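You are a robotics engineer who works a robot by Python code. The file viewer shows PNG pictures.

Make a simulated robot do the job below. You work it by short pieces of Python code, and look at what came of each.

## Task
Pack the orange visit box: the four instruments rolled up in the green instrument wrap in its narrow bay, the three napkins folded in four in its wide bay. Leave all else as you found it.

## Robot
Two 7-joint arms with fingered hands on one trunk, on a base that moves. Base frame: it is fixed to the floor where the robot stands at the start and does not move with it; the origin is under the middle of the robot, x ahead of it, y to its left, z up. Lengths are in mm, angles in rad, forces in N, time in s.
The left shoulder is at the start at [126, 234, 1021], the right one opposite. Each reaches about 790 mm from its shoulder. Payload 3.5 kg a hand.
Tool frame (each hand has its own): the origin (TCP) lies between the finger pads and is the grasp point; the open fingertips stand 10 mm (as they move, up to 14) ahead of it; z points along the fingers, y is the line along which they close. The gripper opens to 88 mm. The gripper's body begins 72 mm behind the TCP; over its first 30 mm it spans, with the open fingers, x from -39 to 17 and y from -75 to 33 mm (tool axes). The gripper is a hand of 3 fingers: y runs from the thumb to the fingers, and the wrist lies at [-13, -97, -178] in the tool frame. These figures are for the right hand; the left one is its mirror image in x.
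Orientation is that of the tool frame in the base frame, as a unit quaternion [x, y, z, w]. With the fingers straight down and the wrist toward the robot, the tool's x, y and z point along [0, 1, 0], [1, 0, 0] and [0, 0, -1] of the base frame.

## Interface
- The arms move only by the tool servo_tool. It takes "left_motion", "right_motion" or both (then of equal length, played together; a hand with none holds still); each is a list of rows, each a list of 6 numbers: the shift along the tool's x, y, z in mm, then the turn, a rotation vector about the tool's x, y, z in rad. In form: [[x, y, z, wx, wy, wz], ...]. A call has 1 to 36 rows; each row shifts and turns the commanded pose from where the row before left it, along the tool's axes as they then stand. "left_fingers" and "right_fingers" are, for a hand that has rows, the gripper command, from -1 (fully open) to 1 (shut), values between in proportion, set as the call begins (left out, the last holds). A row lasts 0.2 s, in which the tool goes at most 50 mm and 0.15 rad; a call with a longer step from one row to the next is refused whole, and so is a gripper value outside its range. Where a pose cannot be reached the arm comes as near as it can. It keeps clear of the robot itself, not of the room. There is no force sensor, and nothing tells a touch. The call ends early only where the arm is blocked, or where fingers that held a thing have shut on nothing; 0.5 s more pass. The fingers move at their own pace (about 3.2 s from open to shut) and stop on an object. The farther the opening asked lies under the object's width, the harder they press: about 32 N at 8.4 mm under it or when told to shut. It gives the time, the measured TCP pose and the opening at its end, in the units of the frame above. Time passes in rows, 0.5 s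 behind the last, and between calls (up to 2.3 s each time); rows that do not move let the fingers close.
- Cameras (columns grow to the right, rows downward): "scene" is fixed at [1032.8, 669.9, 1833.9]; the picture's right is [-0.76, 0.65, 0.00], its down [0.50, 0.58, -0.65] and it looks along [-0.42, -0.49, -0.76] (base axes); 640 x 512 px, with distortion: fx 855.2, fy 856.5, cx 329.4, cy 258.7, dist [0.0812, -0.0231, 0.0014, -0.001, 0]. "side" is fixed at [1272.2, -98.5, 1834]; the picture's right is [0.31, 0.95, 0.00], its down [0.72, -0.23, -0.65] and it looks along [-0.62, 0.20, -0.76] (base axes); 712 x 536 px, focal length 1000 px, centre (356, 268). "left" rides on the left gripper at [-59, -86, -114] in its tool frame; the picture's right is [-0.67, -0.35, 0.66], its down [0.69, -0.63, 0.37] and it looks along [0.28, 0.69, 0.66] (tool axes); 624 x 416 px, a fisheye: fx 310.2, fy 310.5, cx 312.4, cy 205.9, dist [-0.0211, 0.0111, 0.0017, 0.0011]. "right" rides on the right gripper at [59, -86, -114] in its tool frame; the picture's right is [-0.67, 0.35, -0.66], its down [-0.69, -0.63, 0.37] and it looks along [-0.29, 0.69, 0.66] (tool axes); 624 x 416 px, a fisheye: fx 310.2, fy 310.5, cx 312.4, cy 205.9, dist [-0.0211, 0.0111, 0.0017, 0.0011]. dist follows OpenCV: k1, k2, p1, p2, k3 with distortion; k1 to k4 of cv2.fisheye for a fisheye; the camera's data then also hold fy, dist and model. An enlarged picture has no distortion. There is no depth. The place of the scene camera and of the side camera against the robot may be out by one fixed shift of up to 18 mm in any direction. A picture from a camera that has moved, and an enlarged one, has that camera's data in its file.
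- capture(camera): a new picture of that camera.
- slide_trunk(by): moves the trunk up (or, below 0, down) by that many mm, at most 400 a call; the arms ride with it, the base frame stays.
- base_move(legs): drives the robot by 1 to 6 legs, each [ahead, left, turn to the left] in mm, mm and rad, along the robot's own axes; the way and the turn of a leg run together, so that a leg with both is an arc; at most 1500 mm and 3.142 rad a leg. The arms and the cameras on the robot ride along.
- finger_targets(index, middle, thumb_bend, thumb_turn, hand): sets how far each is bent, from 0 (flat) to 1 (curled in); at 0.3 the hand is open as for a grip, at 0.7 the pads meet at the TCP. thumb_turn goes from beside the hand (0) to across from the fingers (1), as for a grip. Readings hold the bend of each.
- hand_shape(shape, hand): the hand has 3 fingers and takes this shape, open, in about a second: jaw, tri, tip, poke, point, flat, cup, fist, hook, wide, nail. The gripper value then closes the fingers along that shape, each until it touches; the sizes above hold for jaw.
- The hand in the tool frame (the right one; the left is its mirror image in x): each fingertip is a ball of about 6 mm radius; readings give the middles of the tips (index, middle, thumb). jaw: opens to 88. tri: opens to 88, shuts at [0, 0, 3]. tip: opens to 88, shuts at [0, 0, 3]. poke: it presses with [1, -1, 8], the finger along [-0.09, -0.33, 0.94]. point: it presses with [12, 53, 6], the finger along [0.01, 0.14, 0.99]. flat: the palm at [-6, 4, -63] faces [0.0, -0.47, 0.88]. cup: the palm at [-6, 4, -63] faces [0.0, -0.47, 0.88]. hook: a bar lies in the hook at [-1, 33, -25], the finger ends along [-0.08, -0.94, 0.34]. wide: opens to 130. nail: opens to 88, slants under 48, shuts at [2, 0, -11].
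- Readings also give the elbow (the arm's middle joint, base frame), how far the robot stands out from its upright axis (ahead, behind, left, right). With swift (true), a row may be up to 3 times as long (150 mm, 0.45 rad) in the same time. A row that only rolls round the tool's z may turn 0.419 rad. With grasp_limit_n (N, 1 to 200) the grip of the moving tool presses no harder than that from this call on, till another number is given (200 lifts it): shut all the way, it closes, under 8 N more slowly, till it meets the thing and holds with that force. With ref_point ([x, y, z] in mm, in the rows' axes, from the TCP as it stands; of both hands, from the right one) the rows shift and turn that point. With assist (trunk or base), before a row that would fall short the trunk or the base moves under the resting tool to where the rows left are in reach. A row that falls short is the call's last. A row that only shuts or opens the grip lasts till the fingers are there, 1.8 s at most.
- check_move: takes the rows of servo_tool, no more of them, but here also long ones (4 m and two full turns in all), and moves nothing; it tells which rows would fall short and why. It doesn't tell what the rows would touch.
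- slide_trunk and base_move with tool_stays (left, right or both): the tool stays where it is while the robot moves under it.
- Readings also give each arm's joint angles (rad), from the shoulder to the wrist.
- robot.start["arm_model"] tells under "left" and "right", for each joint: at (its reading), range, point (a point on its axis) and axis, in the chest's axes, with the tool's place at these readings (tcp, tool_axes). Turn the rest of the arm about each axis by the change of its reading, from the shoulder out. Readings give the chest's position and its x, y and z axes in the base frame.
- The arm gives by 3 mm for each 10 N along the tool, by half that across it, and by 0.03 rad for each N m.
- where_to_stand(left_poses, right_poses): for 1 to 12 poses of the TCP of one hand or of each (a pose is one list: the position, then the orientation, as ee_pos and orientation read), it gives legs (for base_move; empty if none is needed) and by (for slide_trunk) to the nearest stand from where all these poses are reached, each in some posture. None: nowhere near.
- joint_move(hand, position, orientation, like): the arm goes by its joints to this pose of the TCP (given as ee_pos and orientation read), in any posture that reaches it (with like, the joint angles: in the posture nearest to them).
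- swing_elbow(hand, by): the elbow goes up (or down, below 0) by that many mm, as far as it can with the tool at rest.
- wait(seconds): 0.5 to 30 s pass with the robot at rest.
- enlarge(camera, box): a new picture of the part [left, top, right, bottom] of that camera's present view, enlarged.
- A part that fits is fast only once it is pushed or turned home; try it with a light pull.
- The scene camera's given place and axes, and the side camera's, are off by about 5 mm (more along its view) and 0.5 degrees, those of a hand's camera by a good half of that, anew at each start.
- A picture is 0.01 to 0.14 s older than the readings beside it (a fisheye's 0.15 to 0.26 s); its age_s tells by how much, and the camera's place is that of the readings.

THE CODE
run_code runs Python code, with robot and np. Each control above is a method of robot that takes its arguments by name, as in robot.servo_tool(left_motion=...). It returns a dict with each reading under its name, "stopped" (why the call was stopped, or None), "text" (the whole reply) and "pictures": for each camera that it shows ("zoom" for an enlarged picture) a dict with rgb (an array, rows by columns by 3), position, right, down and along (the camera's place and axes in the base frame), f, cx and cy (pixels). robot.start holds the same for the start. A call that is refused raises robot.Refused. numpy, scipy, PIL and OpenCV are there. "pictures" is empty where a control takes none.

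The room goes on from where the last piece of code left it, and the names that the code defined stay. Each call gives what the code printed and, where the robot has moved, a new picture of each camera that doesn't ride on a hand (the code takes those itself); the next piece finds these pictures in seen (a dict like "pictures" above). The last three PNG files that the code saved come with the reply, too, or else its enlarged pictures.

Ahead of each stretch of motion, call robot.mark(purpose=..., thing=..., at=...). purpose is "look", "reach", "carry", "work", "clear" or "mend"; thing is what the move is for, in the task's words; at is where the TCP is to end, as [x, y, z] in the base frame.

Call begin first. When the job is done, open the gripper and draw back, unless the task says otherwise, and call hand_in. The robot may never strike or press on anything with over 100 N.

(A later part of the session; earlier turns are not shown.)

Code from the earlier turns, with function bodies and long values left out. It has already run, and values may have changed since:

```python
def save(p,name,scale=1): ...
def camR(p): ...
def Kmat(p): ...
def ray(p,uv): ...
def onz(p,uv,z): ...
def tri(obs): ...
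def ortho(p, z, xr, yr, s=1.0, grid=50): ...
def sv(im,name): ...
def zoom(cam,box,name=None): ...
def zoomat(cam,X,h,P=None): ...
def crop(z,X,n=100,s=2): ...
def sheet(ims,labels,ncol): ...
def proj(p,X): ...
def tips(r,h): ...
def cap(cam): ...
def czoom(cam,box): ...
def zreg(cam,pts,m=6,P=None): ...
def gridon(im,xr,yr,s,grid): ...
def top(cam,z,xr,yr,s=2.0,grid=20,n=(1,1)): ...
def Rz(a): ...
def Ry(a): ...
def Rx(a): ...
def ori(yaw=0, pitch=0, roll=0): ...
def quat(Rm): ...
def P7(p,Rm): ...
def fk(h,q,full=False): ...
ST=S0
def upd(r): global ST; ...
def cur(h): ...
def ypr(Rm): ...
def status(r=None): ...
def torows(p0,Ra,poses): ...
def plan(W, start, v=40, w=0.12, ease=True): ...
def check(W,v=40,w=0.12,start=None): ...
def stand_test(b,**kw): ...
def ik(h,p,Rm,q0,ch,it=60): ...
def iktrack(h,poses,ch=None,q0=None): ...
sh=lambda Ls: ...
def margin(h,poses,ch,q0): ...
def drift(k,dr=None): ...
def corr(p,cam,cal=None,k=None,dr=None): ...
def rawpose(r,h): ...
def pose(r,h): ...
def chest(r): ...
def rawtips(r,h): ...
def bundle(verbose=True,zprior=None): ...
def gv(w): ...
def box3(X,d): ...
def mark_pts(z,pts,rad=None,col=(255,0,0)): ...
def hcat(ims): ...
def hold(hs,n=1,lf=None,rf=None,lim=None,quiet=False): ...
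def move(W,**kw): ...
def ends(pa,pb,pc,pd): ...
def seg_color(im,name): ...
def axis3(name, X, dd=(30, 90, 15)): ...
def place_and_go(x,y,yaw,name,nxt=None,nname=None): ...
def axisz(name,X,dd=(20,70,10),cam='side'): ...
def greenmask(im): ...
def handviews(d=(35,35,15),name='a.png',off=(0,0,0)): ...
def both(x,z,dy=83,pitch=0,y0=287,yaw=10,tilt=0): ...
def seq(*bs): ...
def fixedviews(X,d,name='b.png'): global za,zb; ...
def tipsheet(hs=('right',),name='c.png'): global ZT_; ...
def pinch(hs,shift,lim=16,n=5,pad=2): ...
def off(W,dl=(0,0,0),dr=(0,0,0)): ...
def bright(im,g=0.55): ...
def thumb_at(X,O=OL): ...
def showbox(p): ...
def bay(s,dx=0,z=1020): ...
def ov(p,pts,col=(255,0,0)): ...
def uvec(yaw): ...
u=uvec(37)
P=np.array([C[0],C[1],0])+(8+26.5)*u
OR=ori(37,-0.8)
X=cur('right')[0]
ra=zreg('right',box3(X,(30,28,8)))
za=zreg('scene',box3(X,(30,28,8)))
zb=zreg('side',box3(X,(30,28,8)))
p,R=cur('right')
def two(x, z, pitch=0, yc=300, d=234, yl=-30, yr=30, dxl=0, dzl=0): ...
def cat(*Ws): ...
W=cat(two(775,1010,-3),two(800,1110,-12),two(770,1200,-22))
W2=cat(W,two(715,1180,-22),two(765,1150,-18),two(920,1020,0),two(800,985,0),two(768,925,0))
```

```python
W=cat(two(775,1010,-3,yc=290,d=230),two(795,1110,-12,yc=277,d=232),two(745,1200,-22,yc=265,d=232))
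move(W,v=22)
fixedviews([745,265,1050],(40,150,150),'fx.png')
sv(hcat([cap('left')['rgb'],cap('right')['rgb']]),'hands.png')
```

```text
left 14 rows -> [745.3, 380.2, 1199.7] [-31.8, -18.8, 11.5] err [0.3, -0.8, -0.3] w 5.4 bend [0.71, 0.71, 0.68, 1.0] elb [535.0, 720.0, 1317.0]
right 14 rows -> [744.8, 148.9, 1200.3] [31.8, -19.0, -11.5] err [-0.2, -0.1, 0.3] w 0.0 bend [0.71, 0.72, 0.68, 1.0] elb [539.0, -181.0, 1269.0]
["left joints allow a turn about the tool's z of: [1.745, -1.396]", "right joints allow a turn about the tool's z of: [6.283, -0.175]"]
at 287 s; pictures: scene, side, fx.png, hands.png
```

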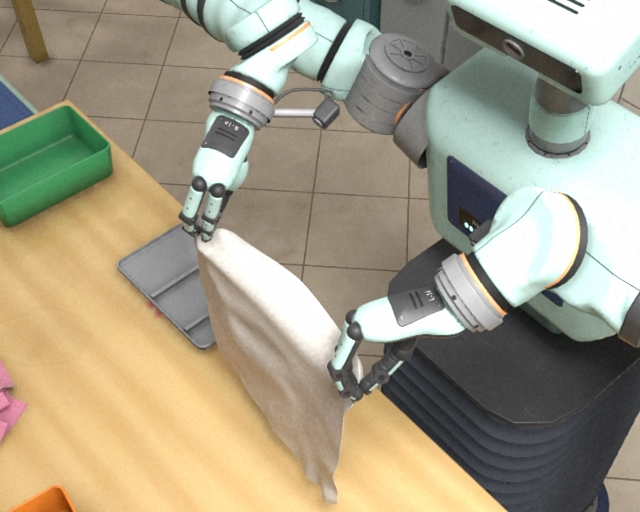

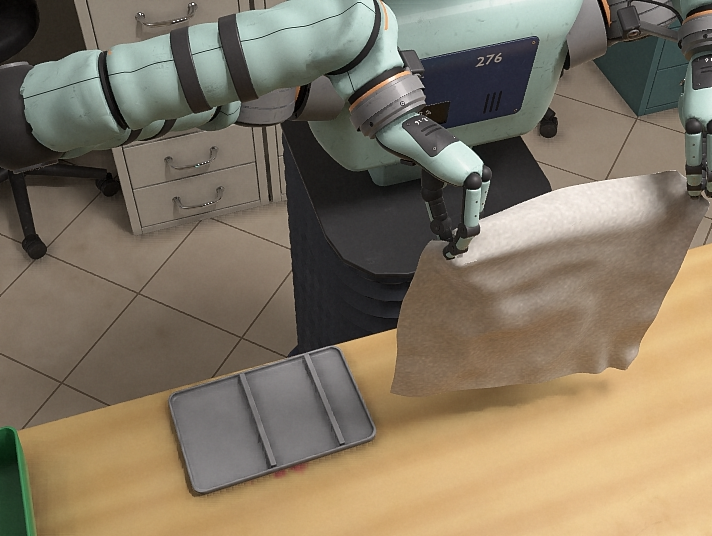

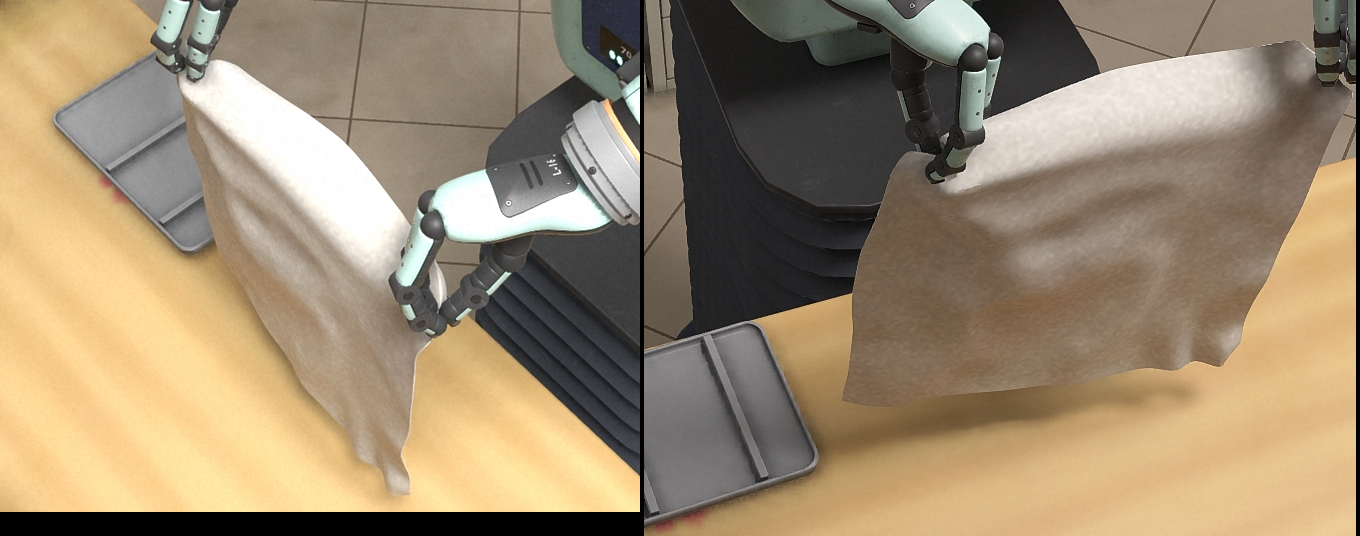

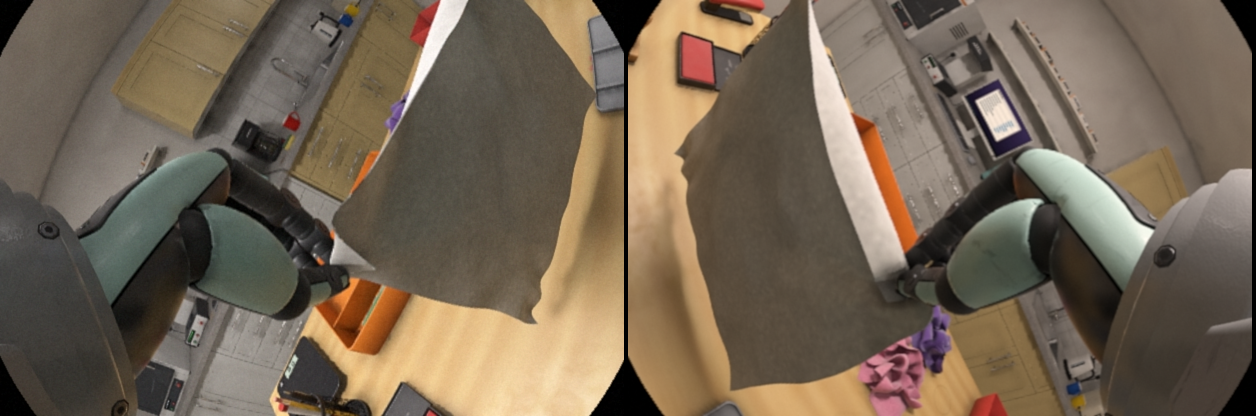

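```python
la=cap('left'); ra=cap('right')
print(tri([(zb,(199,401)),(ra,(103,390))]))
print(tri([(zb,(579,366)),(za,(410,494)),(la,(537,323))]))
print(tri([(zb,(579,366)),(za,(410,494))]))
```

```text
(array([722.64,  99.16, 966.1 ]), [0.6, 0.6])
(array([750.25, 361.44, 939.64]), [7.2, 8.5, 2.4])
(array([747.94, 360.73, 935.85]), [7.6, 7.6])
at 287 s; pictures: none, as the robot has not moved
```

```python
def tw(x,z,pitch,phi,e=26,yc=272,d=236,yl=-30,yr=30):
    # x,z: left hand; right hand is e mm further down the cloth; phi: cloth direction from straight down (+ = toward +x)
    R=Ry(np.radians(pitch)); f=np.radians(phi)
    return dict(left=[(np.array([x,yc+d/2,z],float),R@ori(yl,0))],right=[(np.array([x+e*np.sin(f),yc-d/2,z-e*np.cos(f)],float),R@ori(yr,0))])
W=cat(tw(705,1190,-22,0),tw(742,1152,-18,-8),tw(850,1092,-8,-15),tw(928,1042,0,-18),tw(898,1024,0,0))
move(W,chk=True)
```

```text
10 rows; every row is in reach
left fingertips at the last pose, as now bent (base frame): [[897.0, 383.0, 1022.0], [903.0, 396.0, 1023.0], [889.0, 393.0, 1023.0]]
right fingertips at the last pose, as now bent (base frame): [[892.0, 157.0, 995.0], [897.0, 145.0, 994.0], [884.0, 148.0, 994.0]]
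at 287 s; pictures: scene, side
```

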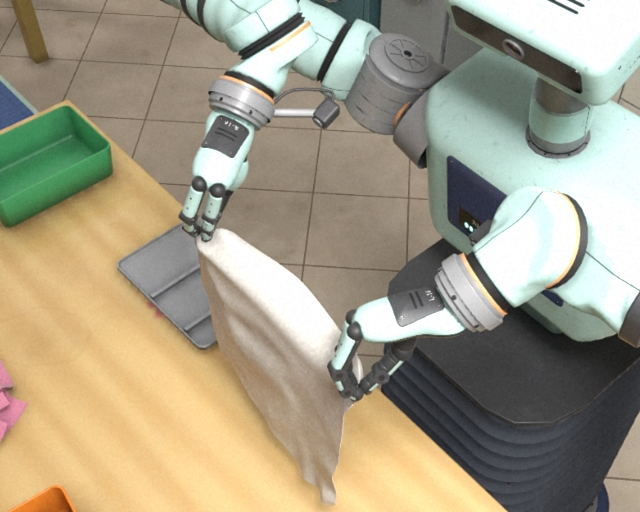

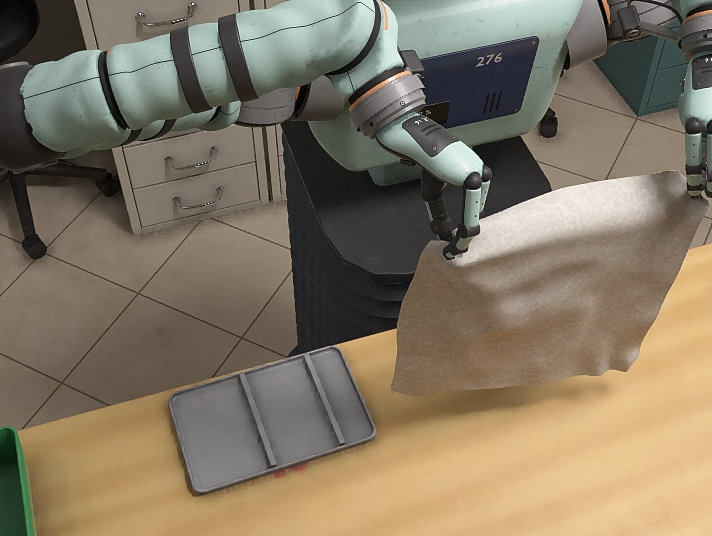

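```python
robot.mark(purpose='work',thing='white napkin, first fold',at=[762,390,925])
move(W,v=[14,14,22,20,14])
fixedviews([820,270,950],(100,160,50),'fx.png')
sv(hcat([cap('left')['rgb'],cap('right')['rgb']]),'hands.png')
sv(top('side',911,(680,900),(90,450),3,20,(1,2)),'top.png')
```

```text
left 22 rows -> [898.1, 389.0, 1024.6] [-30.2, -0.1, -0.1] err [0.1, -1.0, 0.6] w 3.1 bend [0.7, 0.72, 0.68, 1.0] elb [632.0, 673.0, 1231.0]
right 22 rows -> [896.7, 153.8, 997.4] [29.9, 0.0, 0.3] err [-1.3, -0.2, -0.6] w 0.0 bend [0.71, 0.72, 0.68, 1.0] elb [630.0, -128.0, 1172.0]
["left joints allow a turn about the tool's z of: [1.745, -2.094]", "right joints allow a turn about the tool's z of: [2.618, 0.0]"]
at 292 s; pictures: scene, side, fx.png, hands.png, top.png
```

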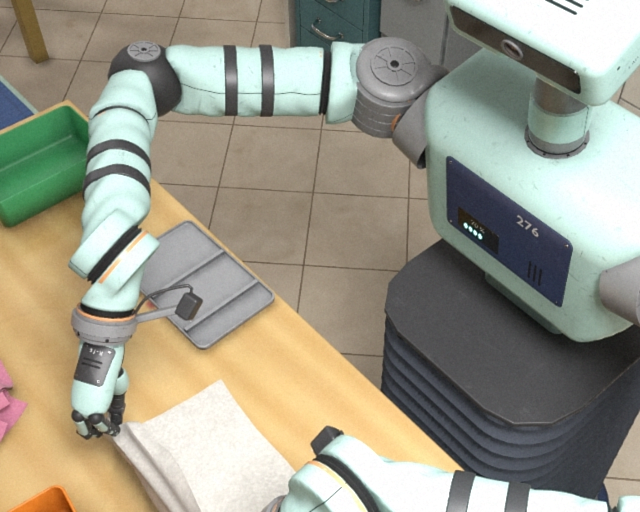

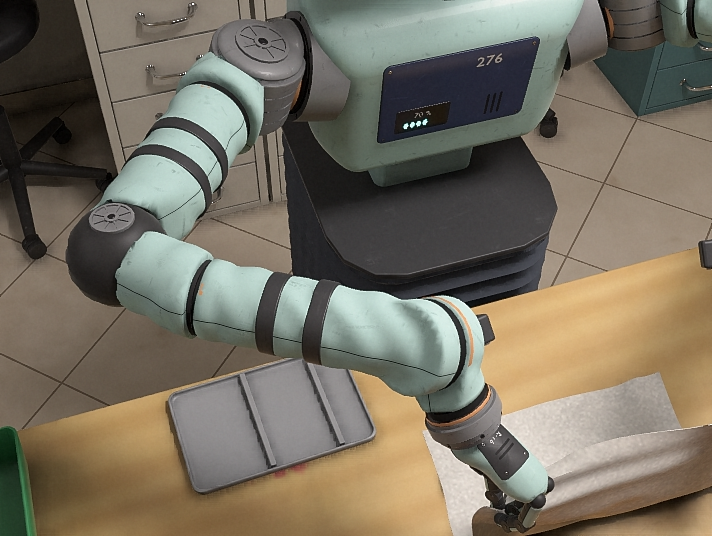

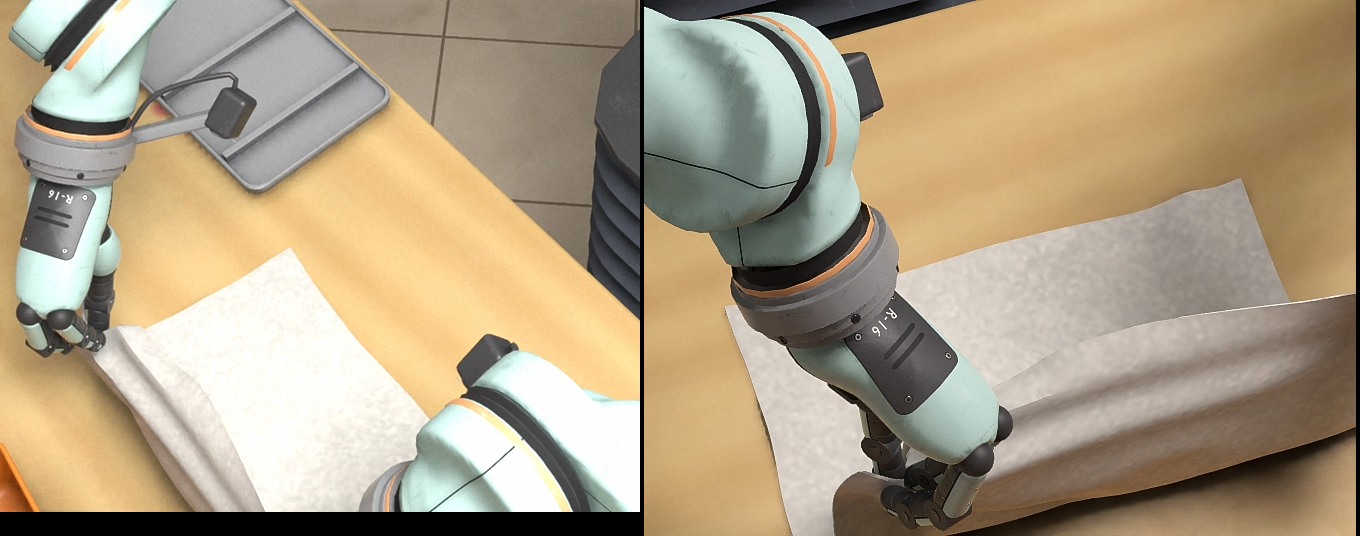

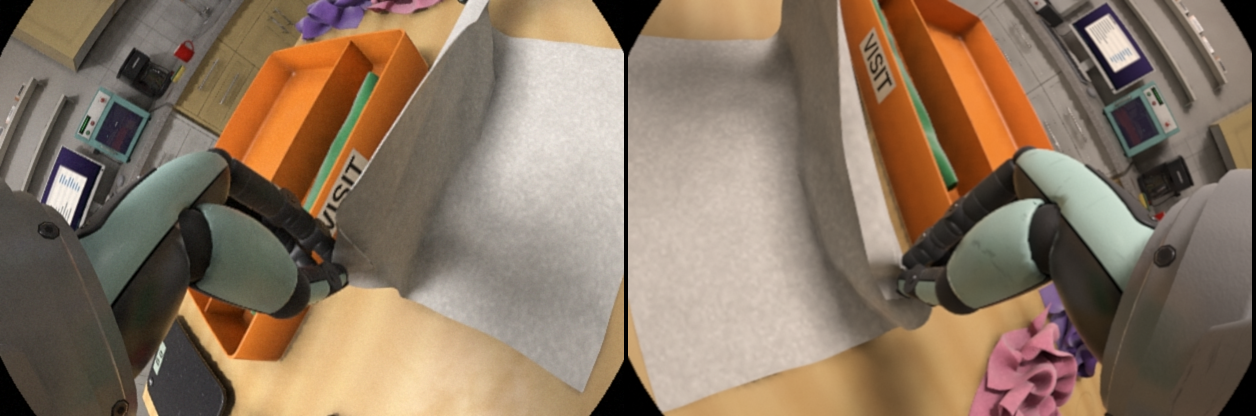

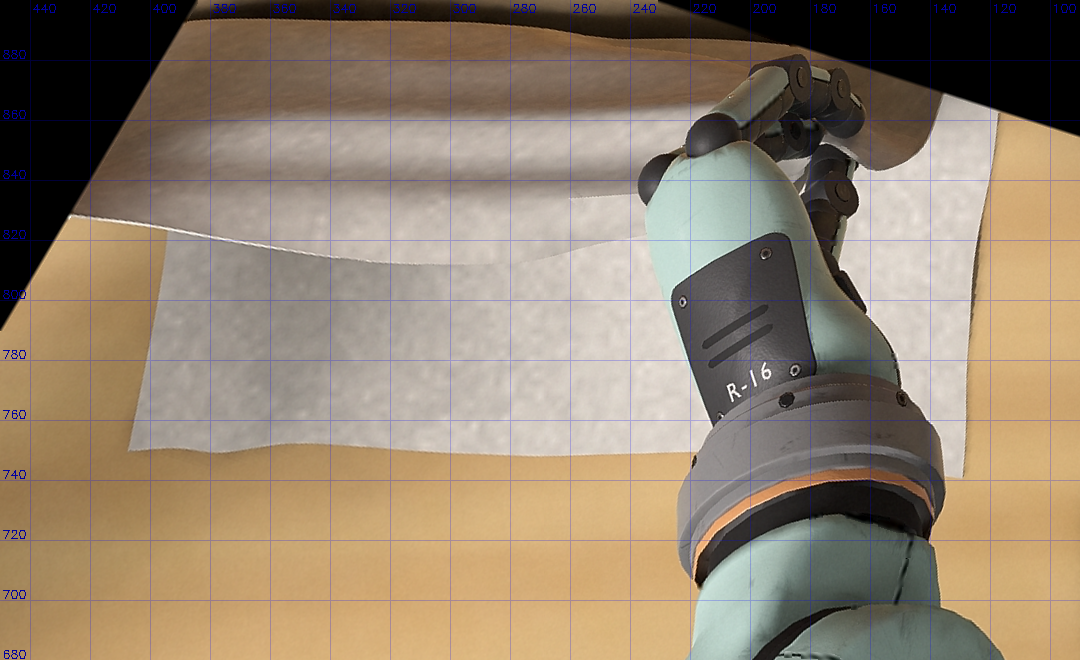

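```python
OL=ori(-30,0); OR=ori(30,0)
W=dict(left=[(np.array([845,390,1012.]),OL),(np.array([800,391,978.]),OL),(np.array([776,392,936.]),OL)],
       right=[(np.array([846,153,992.]),OR),(np.array([808,153,966.]),OR),(np.array([786,153,934.]),OR)])
move(W,v=16)
fixedviews([820,270,930],(100,160,20),'fx.png')
sv(top('side',915,(700,920),(90,450),3,20,(1,2)),'top.png')
t1=top('left',915,(700,920),(300,450),3,20,(1,1)); t2=top('right',915,(700,920),(90,240),3,20,(1,1))
sv(hcat([t1,t2]),'top2.png')
```

```text
left 11 rows -> [775.2, 392.0, 936.1] [-29.7, 0.0, 0.0] err [-0.8, 0.0, 0.1] w 3.1 bend [0.7, 0.72, 0.68, 1.0] elb [609.0, 715.0, 1202.0]
right 11 rows -> [785.5, 153.3, 934.9] [29.9, 0.3, -0.0] err [-0.5, 0.3, 0.9] w 0.0 bend [0.71, 0.72, 0.68, 1.0] elb [596.0, -169.0, 1153.0]
["left joints allow a turn about the tool's z of: [2.094, -1.222]", "right joints allow a turn about the tool's z of: [6.109, -0.349]"]
at 295 s; pictures: scene, side, fx.png, top.png, top2.png
```

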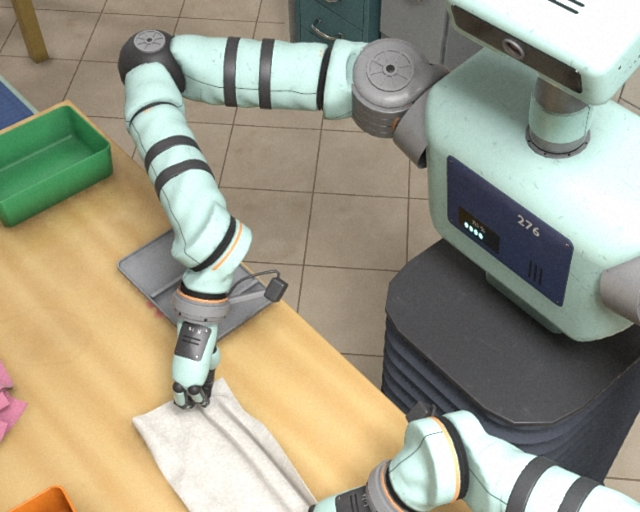

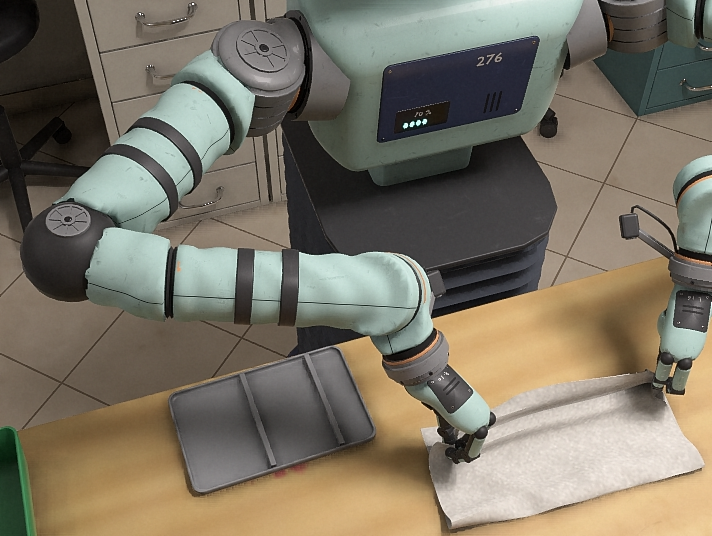

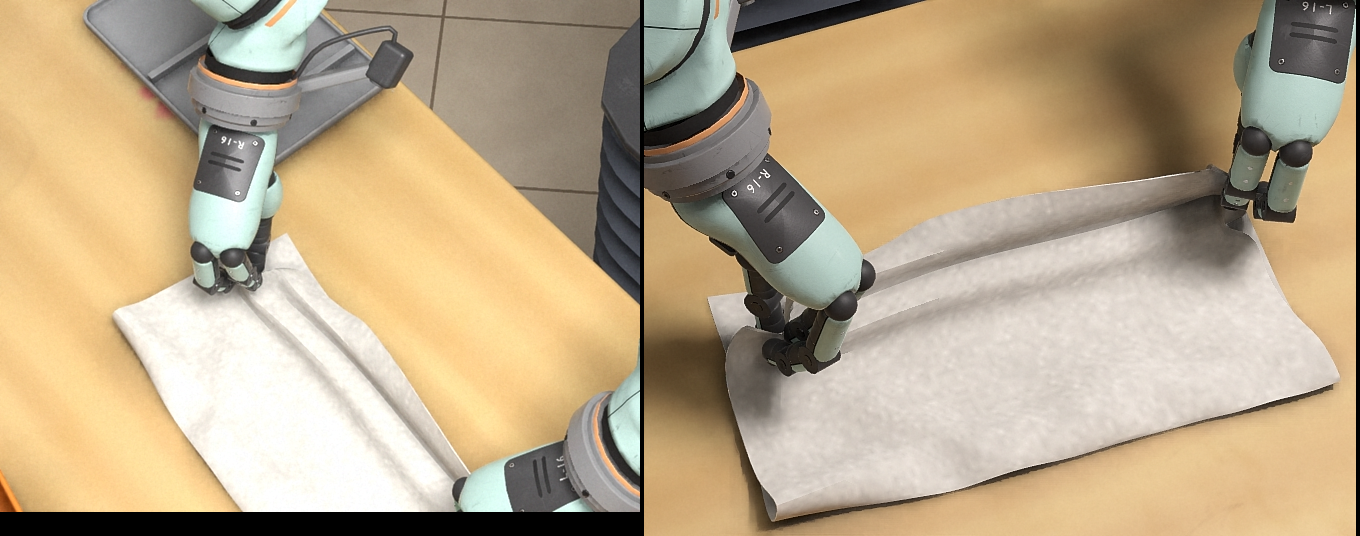

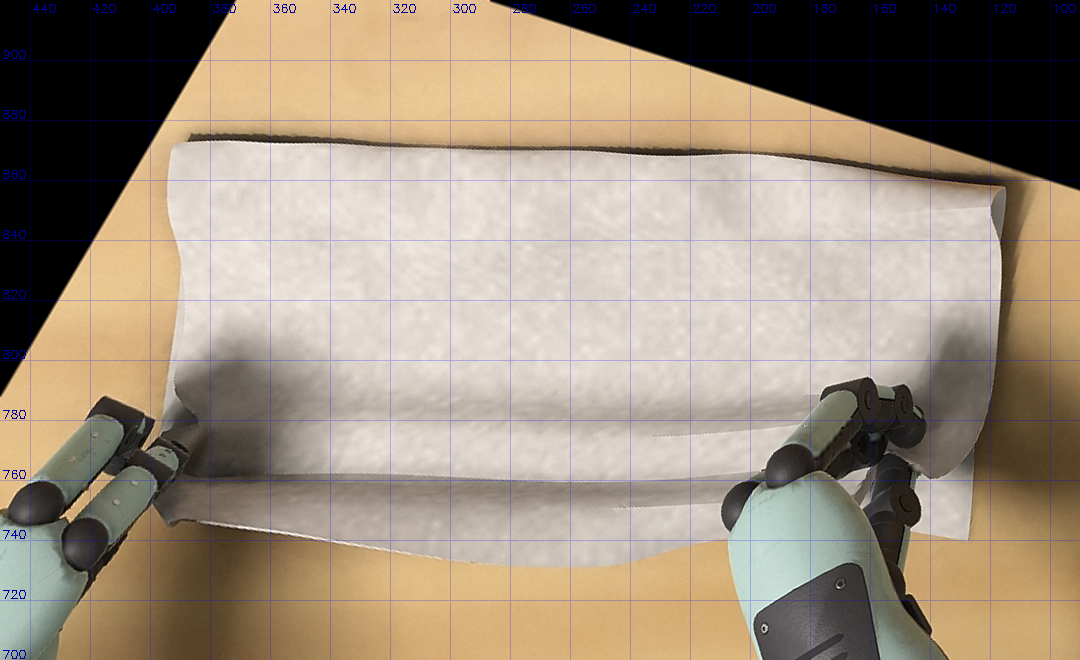

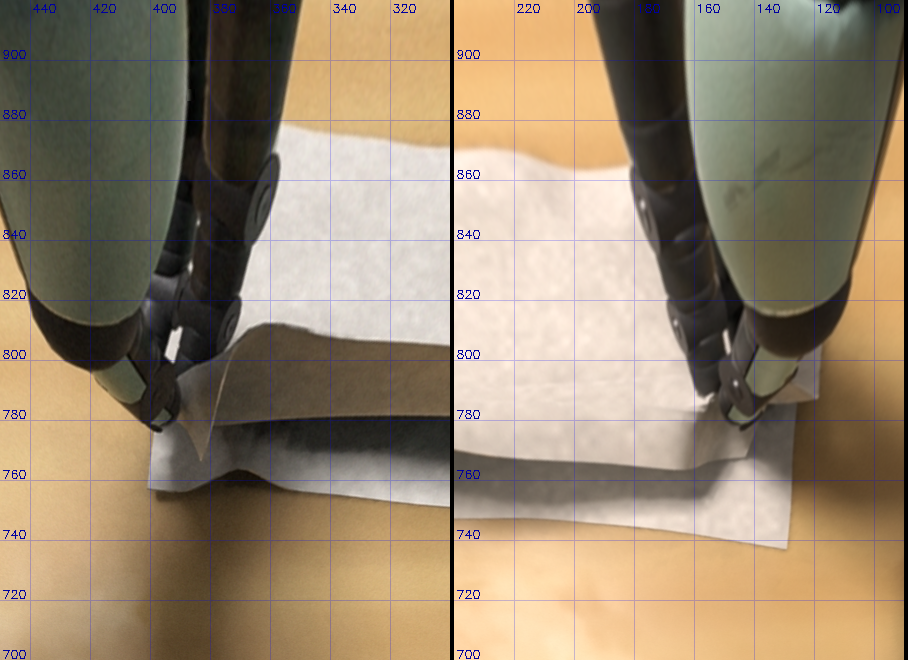

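```python
zb=zreg('side',box3([810,135,918],(70,25,10))); za=zreg('scene',box3([810,135,918],(70,25,10)))
sv(hcat([za['rgb'],zb['rgb']]),'a.png')
la=zreg('left',box3([790,385,920],(45,30,12))); ra=zreg('right',box3([790,150,920],(50,35,12)))
sv(hcat([la['rgb'],ra['rgb']]),'b.png')
zb2=zreg('side',box3([820,385,918],(70,25,10)))
sv(zb2['rgb'],'c.png')
```

```text
at 295 s; pictures: a.png, b.png, c.png
```

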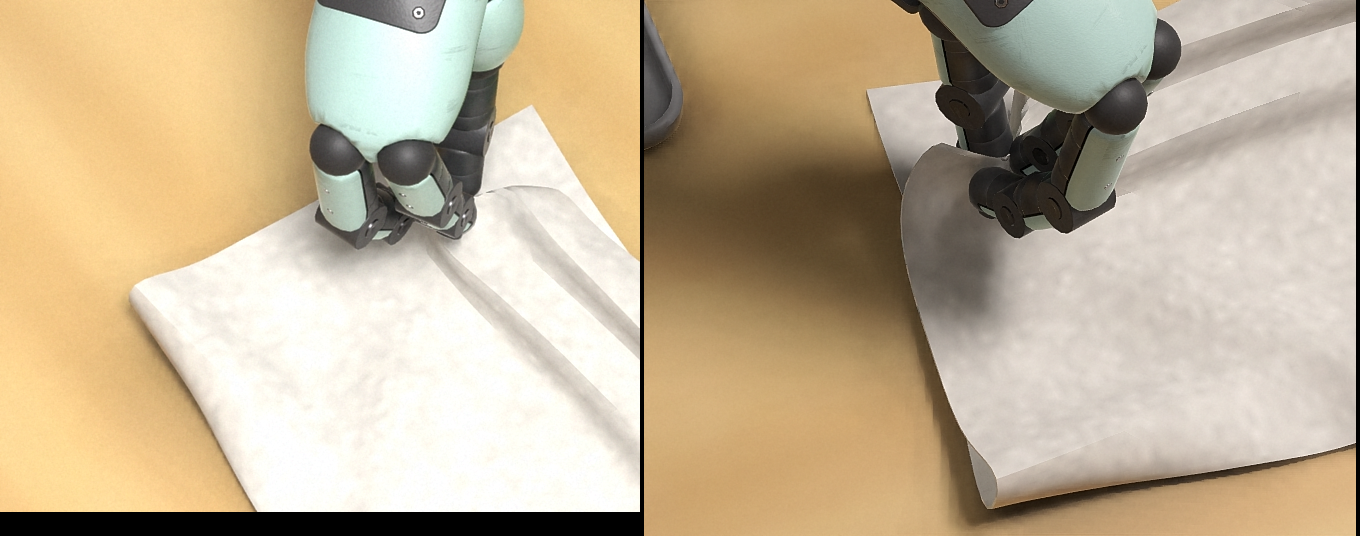

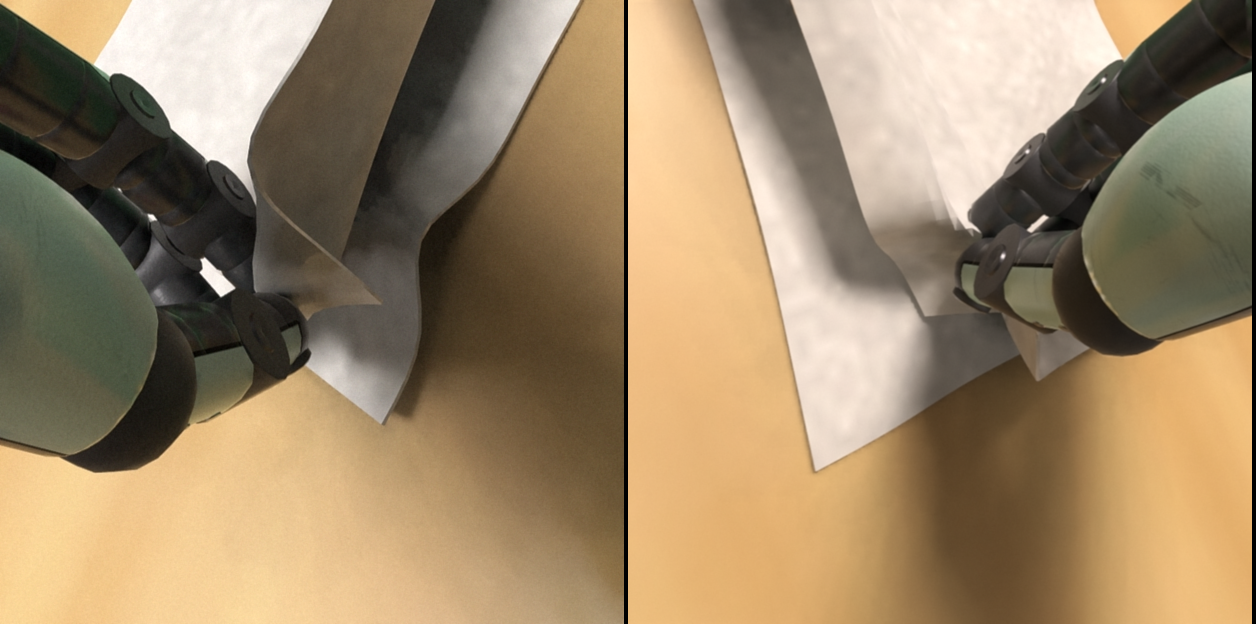

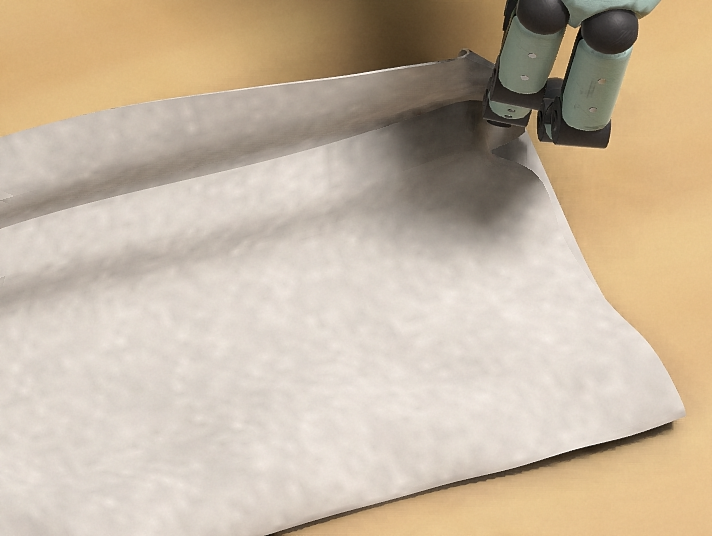

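```python
W=dict(left=[(np.array([780,390,924.5]),OL)],right=[(np.array([783,151,924.]),OR)])
move(W,v=8)
robot.mark(purpose='clear',thing='white napkin',at=[780,390,975])
hold(['left','right'],1,lf=gv(30),rf=gv(30),lim=20)
W=dict(left=[(np.array([779,391,945.]),OL),(np.array([790,385,975.]),ori(-40,0))],right=[(np.array([782,150,945.]),OR),(np.array([775,155,975.]),ori(18,0))])
move(W,v=18)
fixedviews([820,270,920],(100,160,20),'fx.png')
sv(top('side',914,(700,920),(90,450),3,20,(1,2)),'top.png')
sv(hcat([cap('left')['rgb'],cap('right')['rgb']]),'hands.png')
```

```text
left 2 rows -> [781.0, 390.1, 924.0] [-29.7, 0.1, -0.1] err [1.0, 0.1, -0.5] w 3.4 bend [0.7, 0.72, 0.68, 1.0] elb [614.0, 712.0, 1193.0]
right 2 rows -> [783.2, 150.6, 923.1] [29.9, 0.4, 0.0] err [0.2, -0.4, -0.9] w 0.0 bend [0.72, 0.72, 0.68, 1.0] elb [594.0, -171.0, 1147.0]
["left joints allow a turn about the tool's z of: [2.269, -1.222]", "right joints allow a turn about the tool's z of: [6.109, -0.349]"]
left grip [781.2, 389.7, 924.0] w 28.2 bend [0.57, 0.56, 0.58, 1.0] tips [[-5.3, 21.2, 3.2], [9.4, 21.1, 2.8], [-0.4, -20.3, 2.2]] t 297.4 None
right grip [783.0, 150.4, 922.7] w 27.5 bend [0.56, 0.57, 0.57, 1.0] tips [[5.8, 21.3, 3.3], [-8.9, 19.9, 4.2], [0.4, -22.0, 3.0]] t 297.4 None
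left 5 rows -> [790.1, 384.8, 974.9] [-39.9, -0.4, 0.1] err [0.1, -0.2, -0.1] w 28.2 bend [0.56, 0.56, 0.58, 1.0] elb [603.0, 714.0, 1223.0]
right 5 rows -> [776.3, 155.0, 974.9] [18.0, 0.2, 0.0] err [1.3, 0.0, -0.1] w 27.5 bend [0.56, 0.57, 0.57, 1.0] elb [601.0, -161.0, 1178.0]
["left joints allow a turn about the tool's z of: [1.745, -2.269]", "right joints allow a turn about the tool's z of: [5.934, -0.524]"]
at 300 s; pictures: scene, side, fx.png, top.png, hands.png
```

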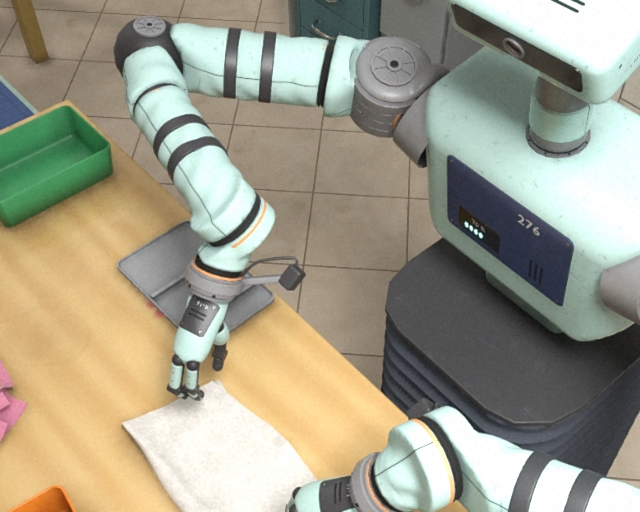

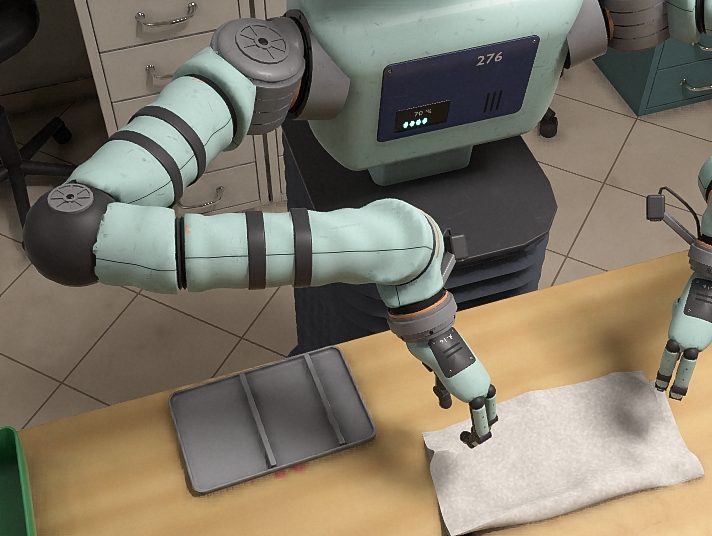

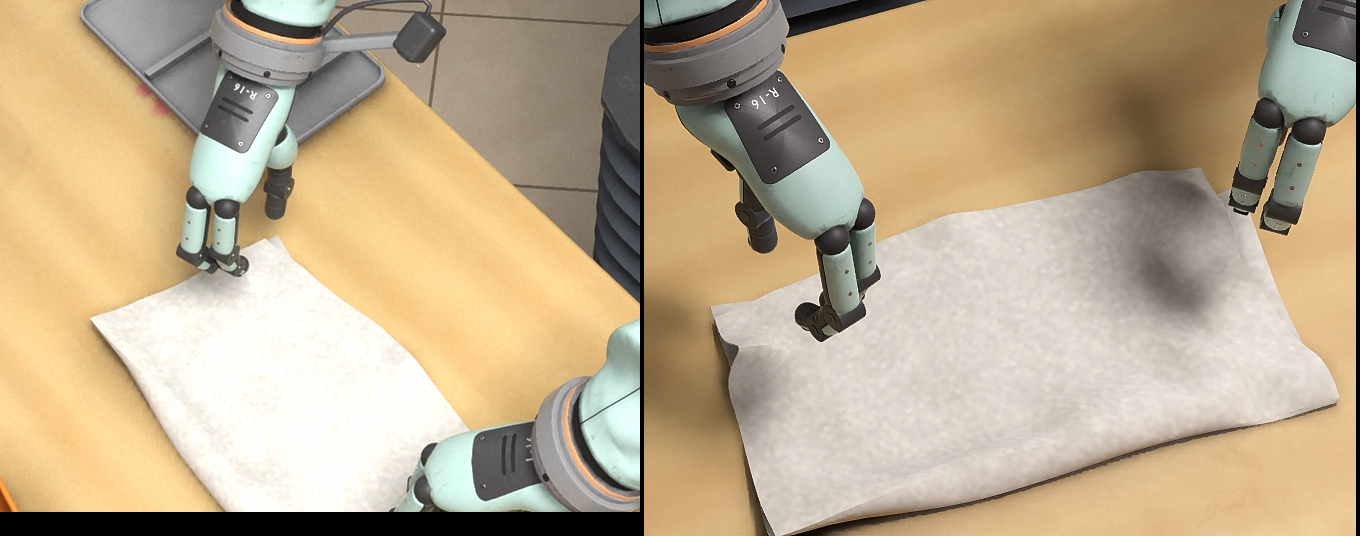

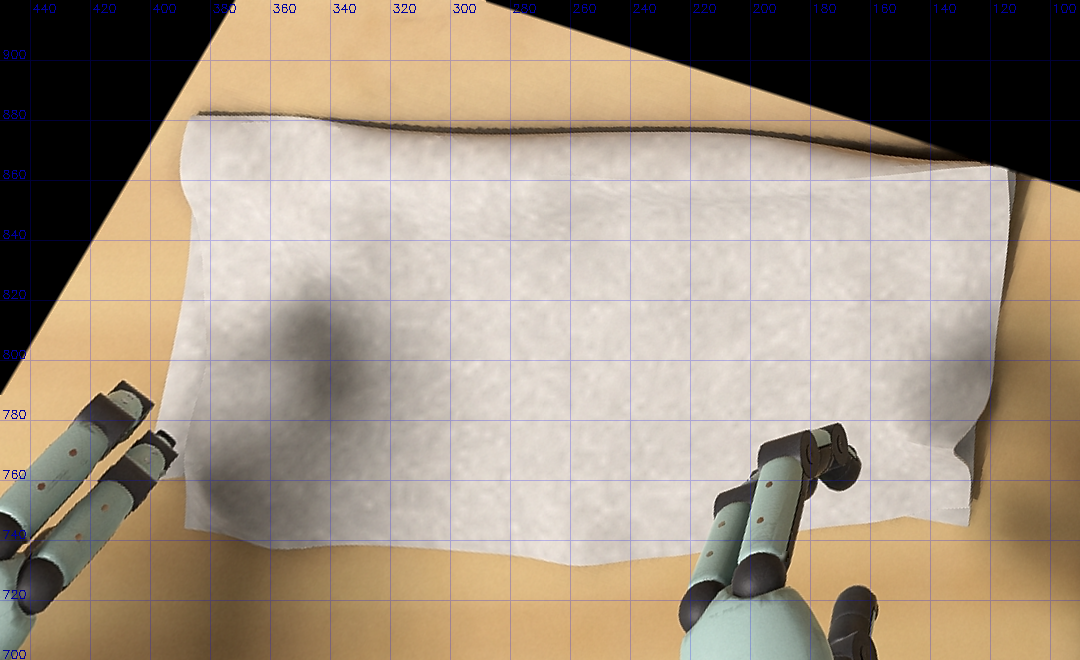

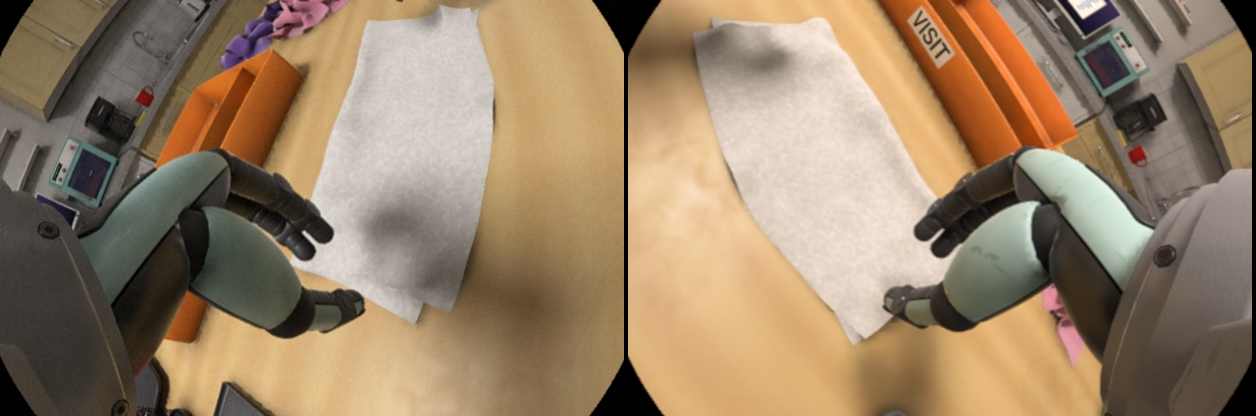

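```python
OL=ori(-93,-0.8); P=np.array([810,254,920.0])
W=dict(left=[(np.array([803,300,970.]),ori(-75,-0.8)),(P+[0,0,18],OL),(P,OL)],
       right=[(np.array([800,70,1000.]),ori(5,0)),(np.array([812,35,1005.]),ori(0,0)),(np.array([815,30,1005.]),ori(0,0))])
move(W,chk=True)
```

```text
10 rows; every row is in reach
left fingertips at the last pose, as now bent (base frame): [[800.0, 235.0, 916.0], [815.0, 234.0, 916.0], [807.0, 277.0, 916.0]]
right fingertips at the last pose, as now bent (base frame): [[832.0, 36.0, 1001.0], [831.0, 22.0, 1001.0], [789.0, 31.0, 1002.0]]
at 300 s; pictures: scene, side
```

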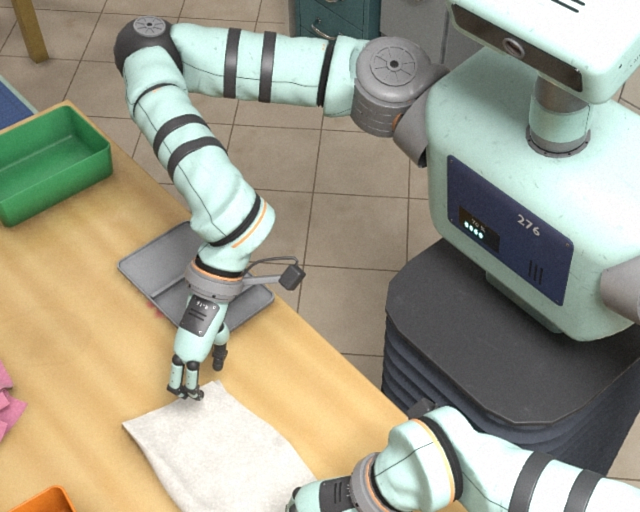

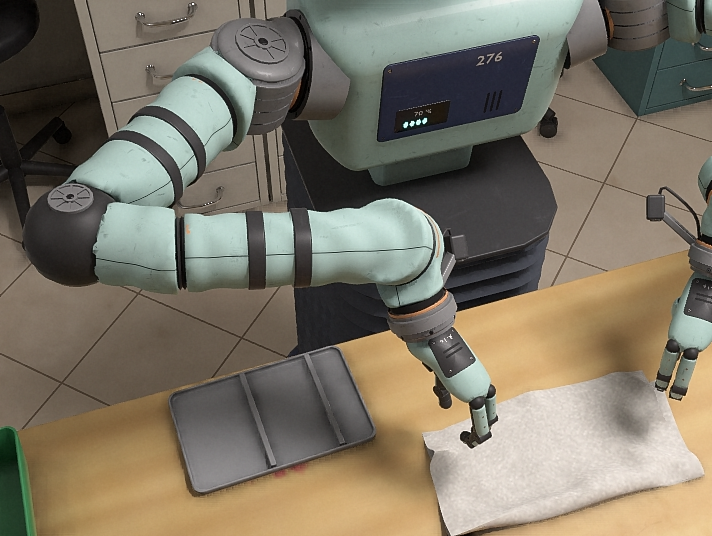

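```python
P=np.array([810,254,919.2])
robot.mark(purpose='reach',thing='white napkin, middle of the folded strip',at=[810,254,920])
W=dict(left=[(np.array([803,305,970.]),ori(-75,-0.8)),(P+[0,0,18],OL),(P,OL)],
       right=[(np.array([790,100,990.]),ori(8,0)),(np.array([800,70,1000.]),ori(0,0)),(np.array([801,68,1000.]),ori(0,0))])
move(W,v=[25,22,7],lf=gv(66),lim=20)
p,R=cur('left'); print([np.round(R.T@(t-p),1) for t in tips(ST,'left')])
T0=top('side',914,(700,920),(90,450),2.5,20,(1,2))
hold(['left'],1,lf=gv(44),lim=10)
T1=top('side',914,(700,920),(90,450),2.5,20,(1,2))
sv(np.vstack([T0,T1]),'top.png')
la=zreg('left',box3([790,254,918],(60,55,10))); za=zreg('scene',box3([810,254,918],(70,60,10)))
sv(hcat([la['rgb'],za['rgb']]),'a.png')
```

```text
left 12 rows -> [809.7, 253.7, 920.9] [-93.2, -0.7, -0.4] err [-0.3, -0.3, 1.7] w 66.3 bend [0.41, 0.41, 0.39, 0.99] elb [678.0, 600.0, 1135.0]
right 12 rows -> [800.6, 67.2, 999.9] [0.4, -0.1, 0.1] err [-0.4, -0.8, -0.1] w 27.5 bend [0.56, 0.57, 0.57, 1.0] elb [557.0, -195.0, 1197.0]
["left joints allow a turn about the tool's z of: [1.396, -2.618]", "right joints allow a turn about the tool's z of: [5.934, -0.524]"]
[array([-5.5, 37.4,  2.6]), array([10. , 37.9,  3.4]), array([  0.6, -39.3,   2.5])]
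left grip [810.1, 253.8, 920.7] w 30.9 bend [0.61, 0.56, 0.57, 1.0] tips [[-4.5, 17.7, 2.1], [9.3, 21.9, 2.8], [-0.4, -19.0, 2.2]] t 304.0 None
at 304 s; pictures: scene, side, top.png, a.png
```

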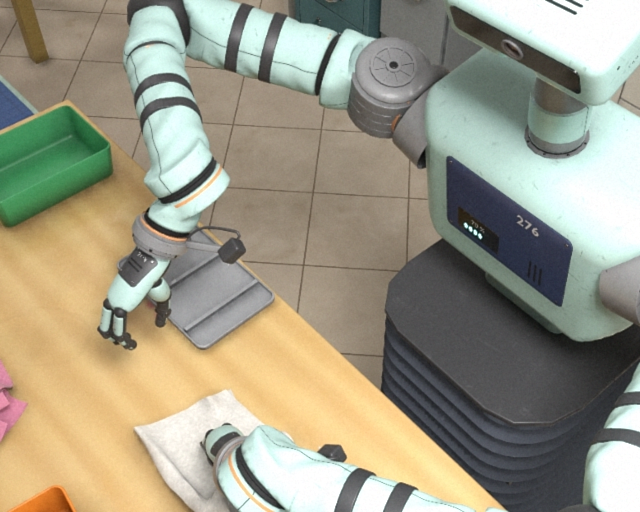

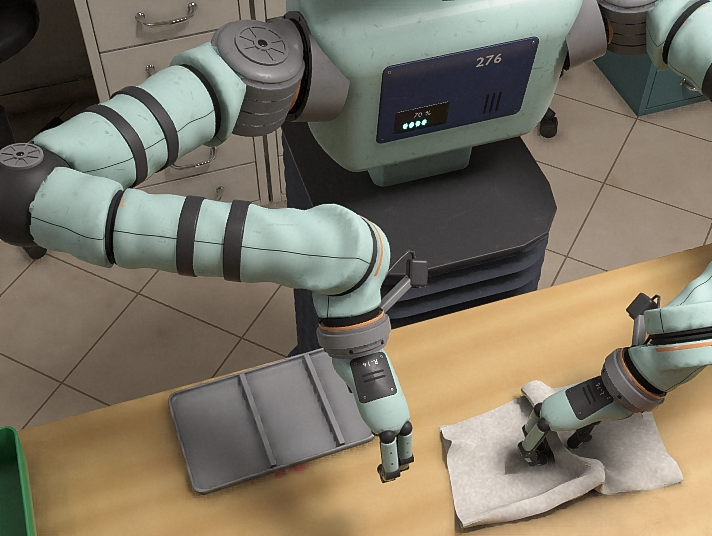

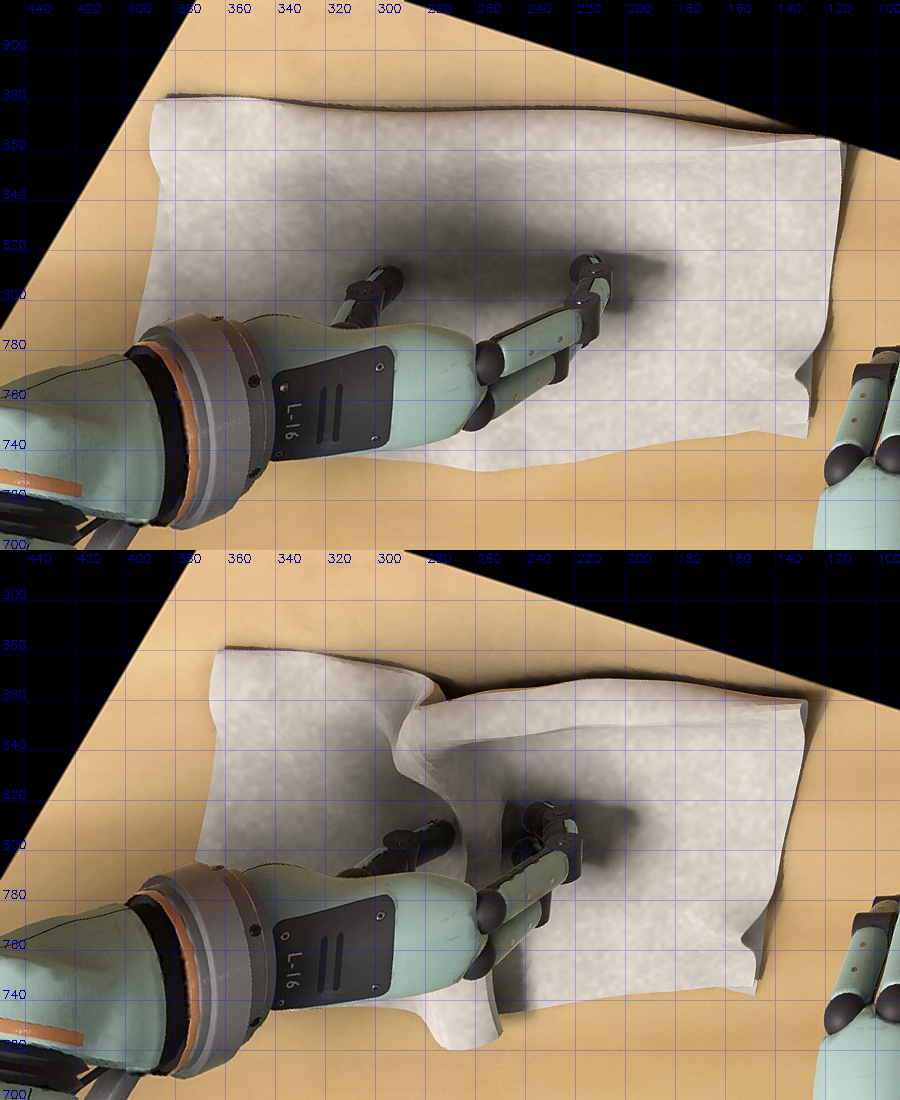

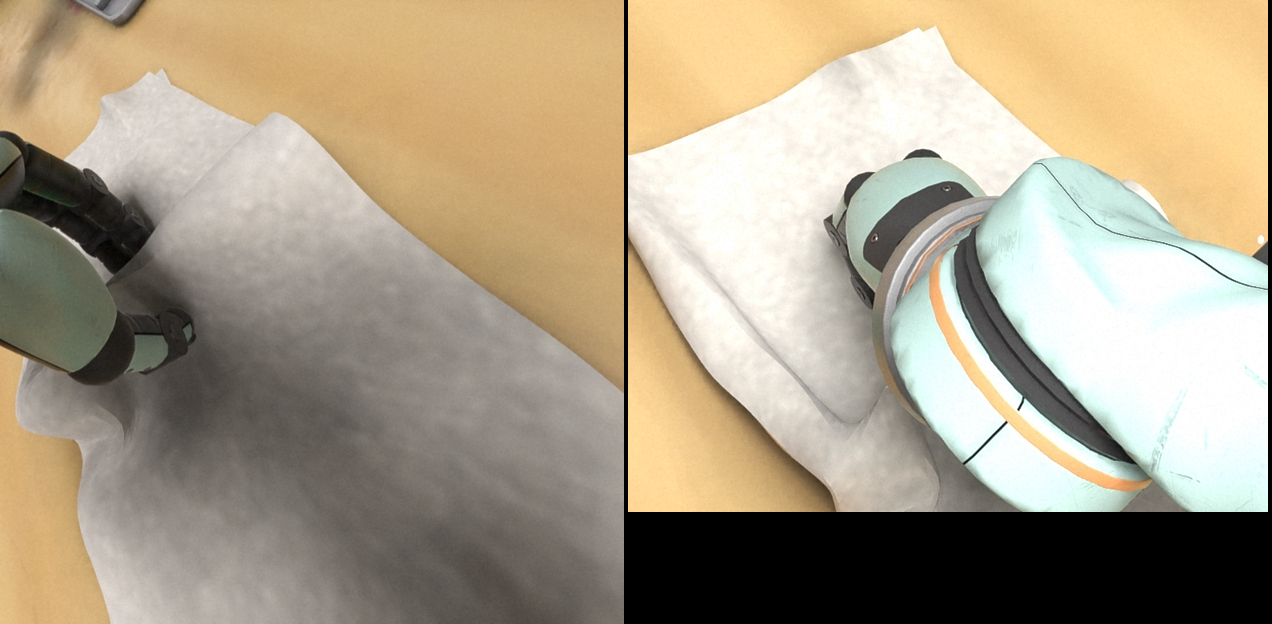

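```python
hold(['left'],1,lf=1,lim=8)
robot.mark(purpose='work',thing='white napkin, second fold',at=[815,270,1050])
move(dict(left=[(P+[0,0,15],OL),(P+[0,0,60],OL)]),v=12,usecmd=True)
p,R=cur('left'); print([np.round(R.T@(t-p),1) for t in tips(ST,'left')])
fixedviews([810,254,950],(80,100,40),'fx.png')
la=zreg('left',box3([790,254,950],(70,70,30))); ra=cap('right')
sv(hcat([la['rgb'],ra['rgb']]),'a.png')
```

```text
left grip [809.7, 254.1, 920.0] w 22.1 bend [0.68, 0.63, 0.61, 1.0] tips [[-4.4, 10.6, 1.6], [8.4, 15.3, 2.6], [-1.2, -11.4, 0.3]] t 304.9 None
left 6 rows -> [810.0, 254.7, 978.1] [-93.1, -0.5, -0.4] err [0.0, 0.7, -1.1] w 7.5 bend [0.71, 0.7, 0.66, 1.0] elb [677.0, 603.0, 1166.1]
["left joints allow a turn about the tool's z of: [1.047, -2.618]"]
[array([-5.2,  4.6,  2.3]), array([9.3, 7.2, 2.5]), array([-1.2, -6.8,  0.8])]
at 308 s; pictures: scene, side, fx.png, a.png
```

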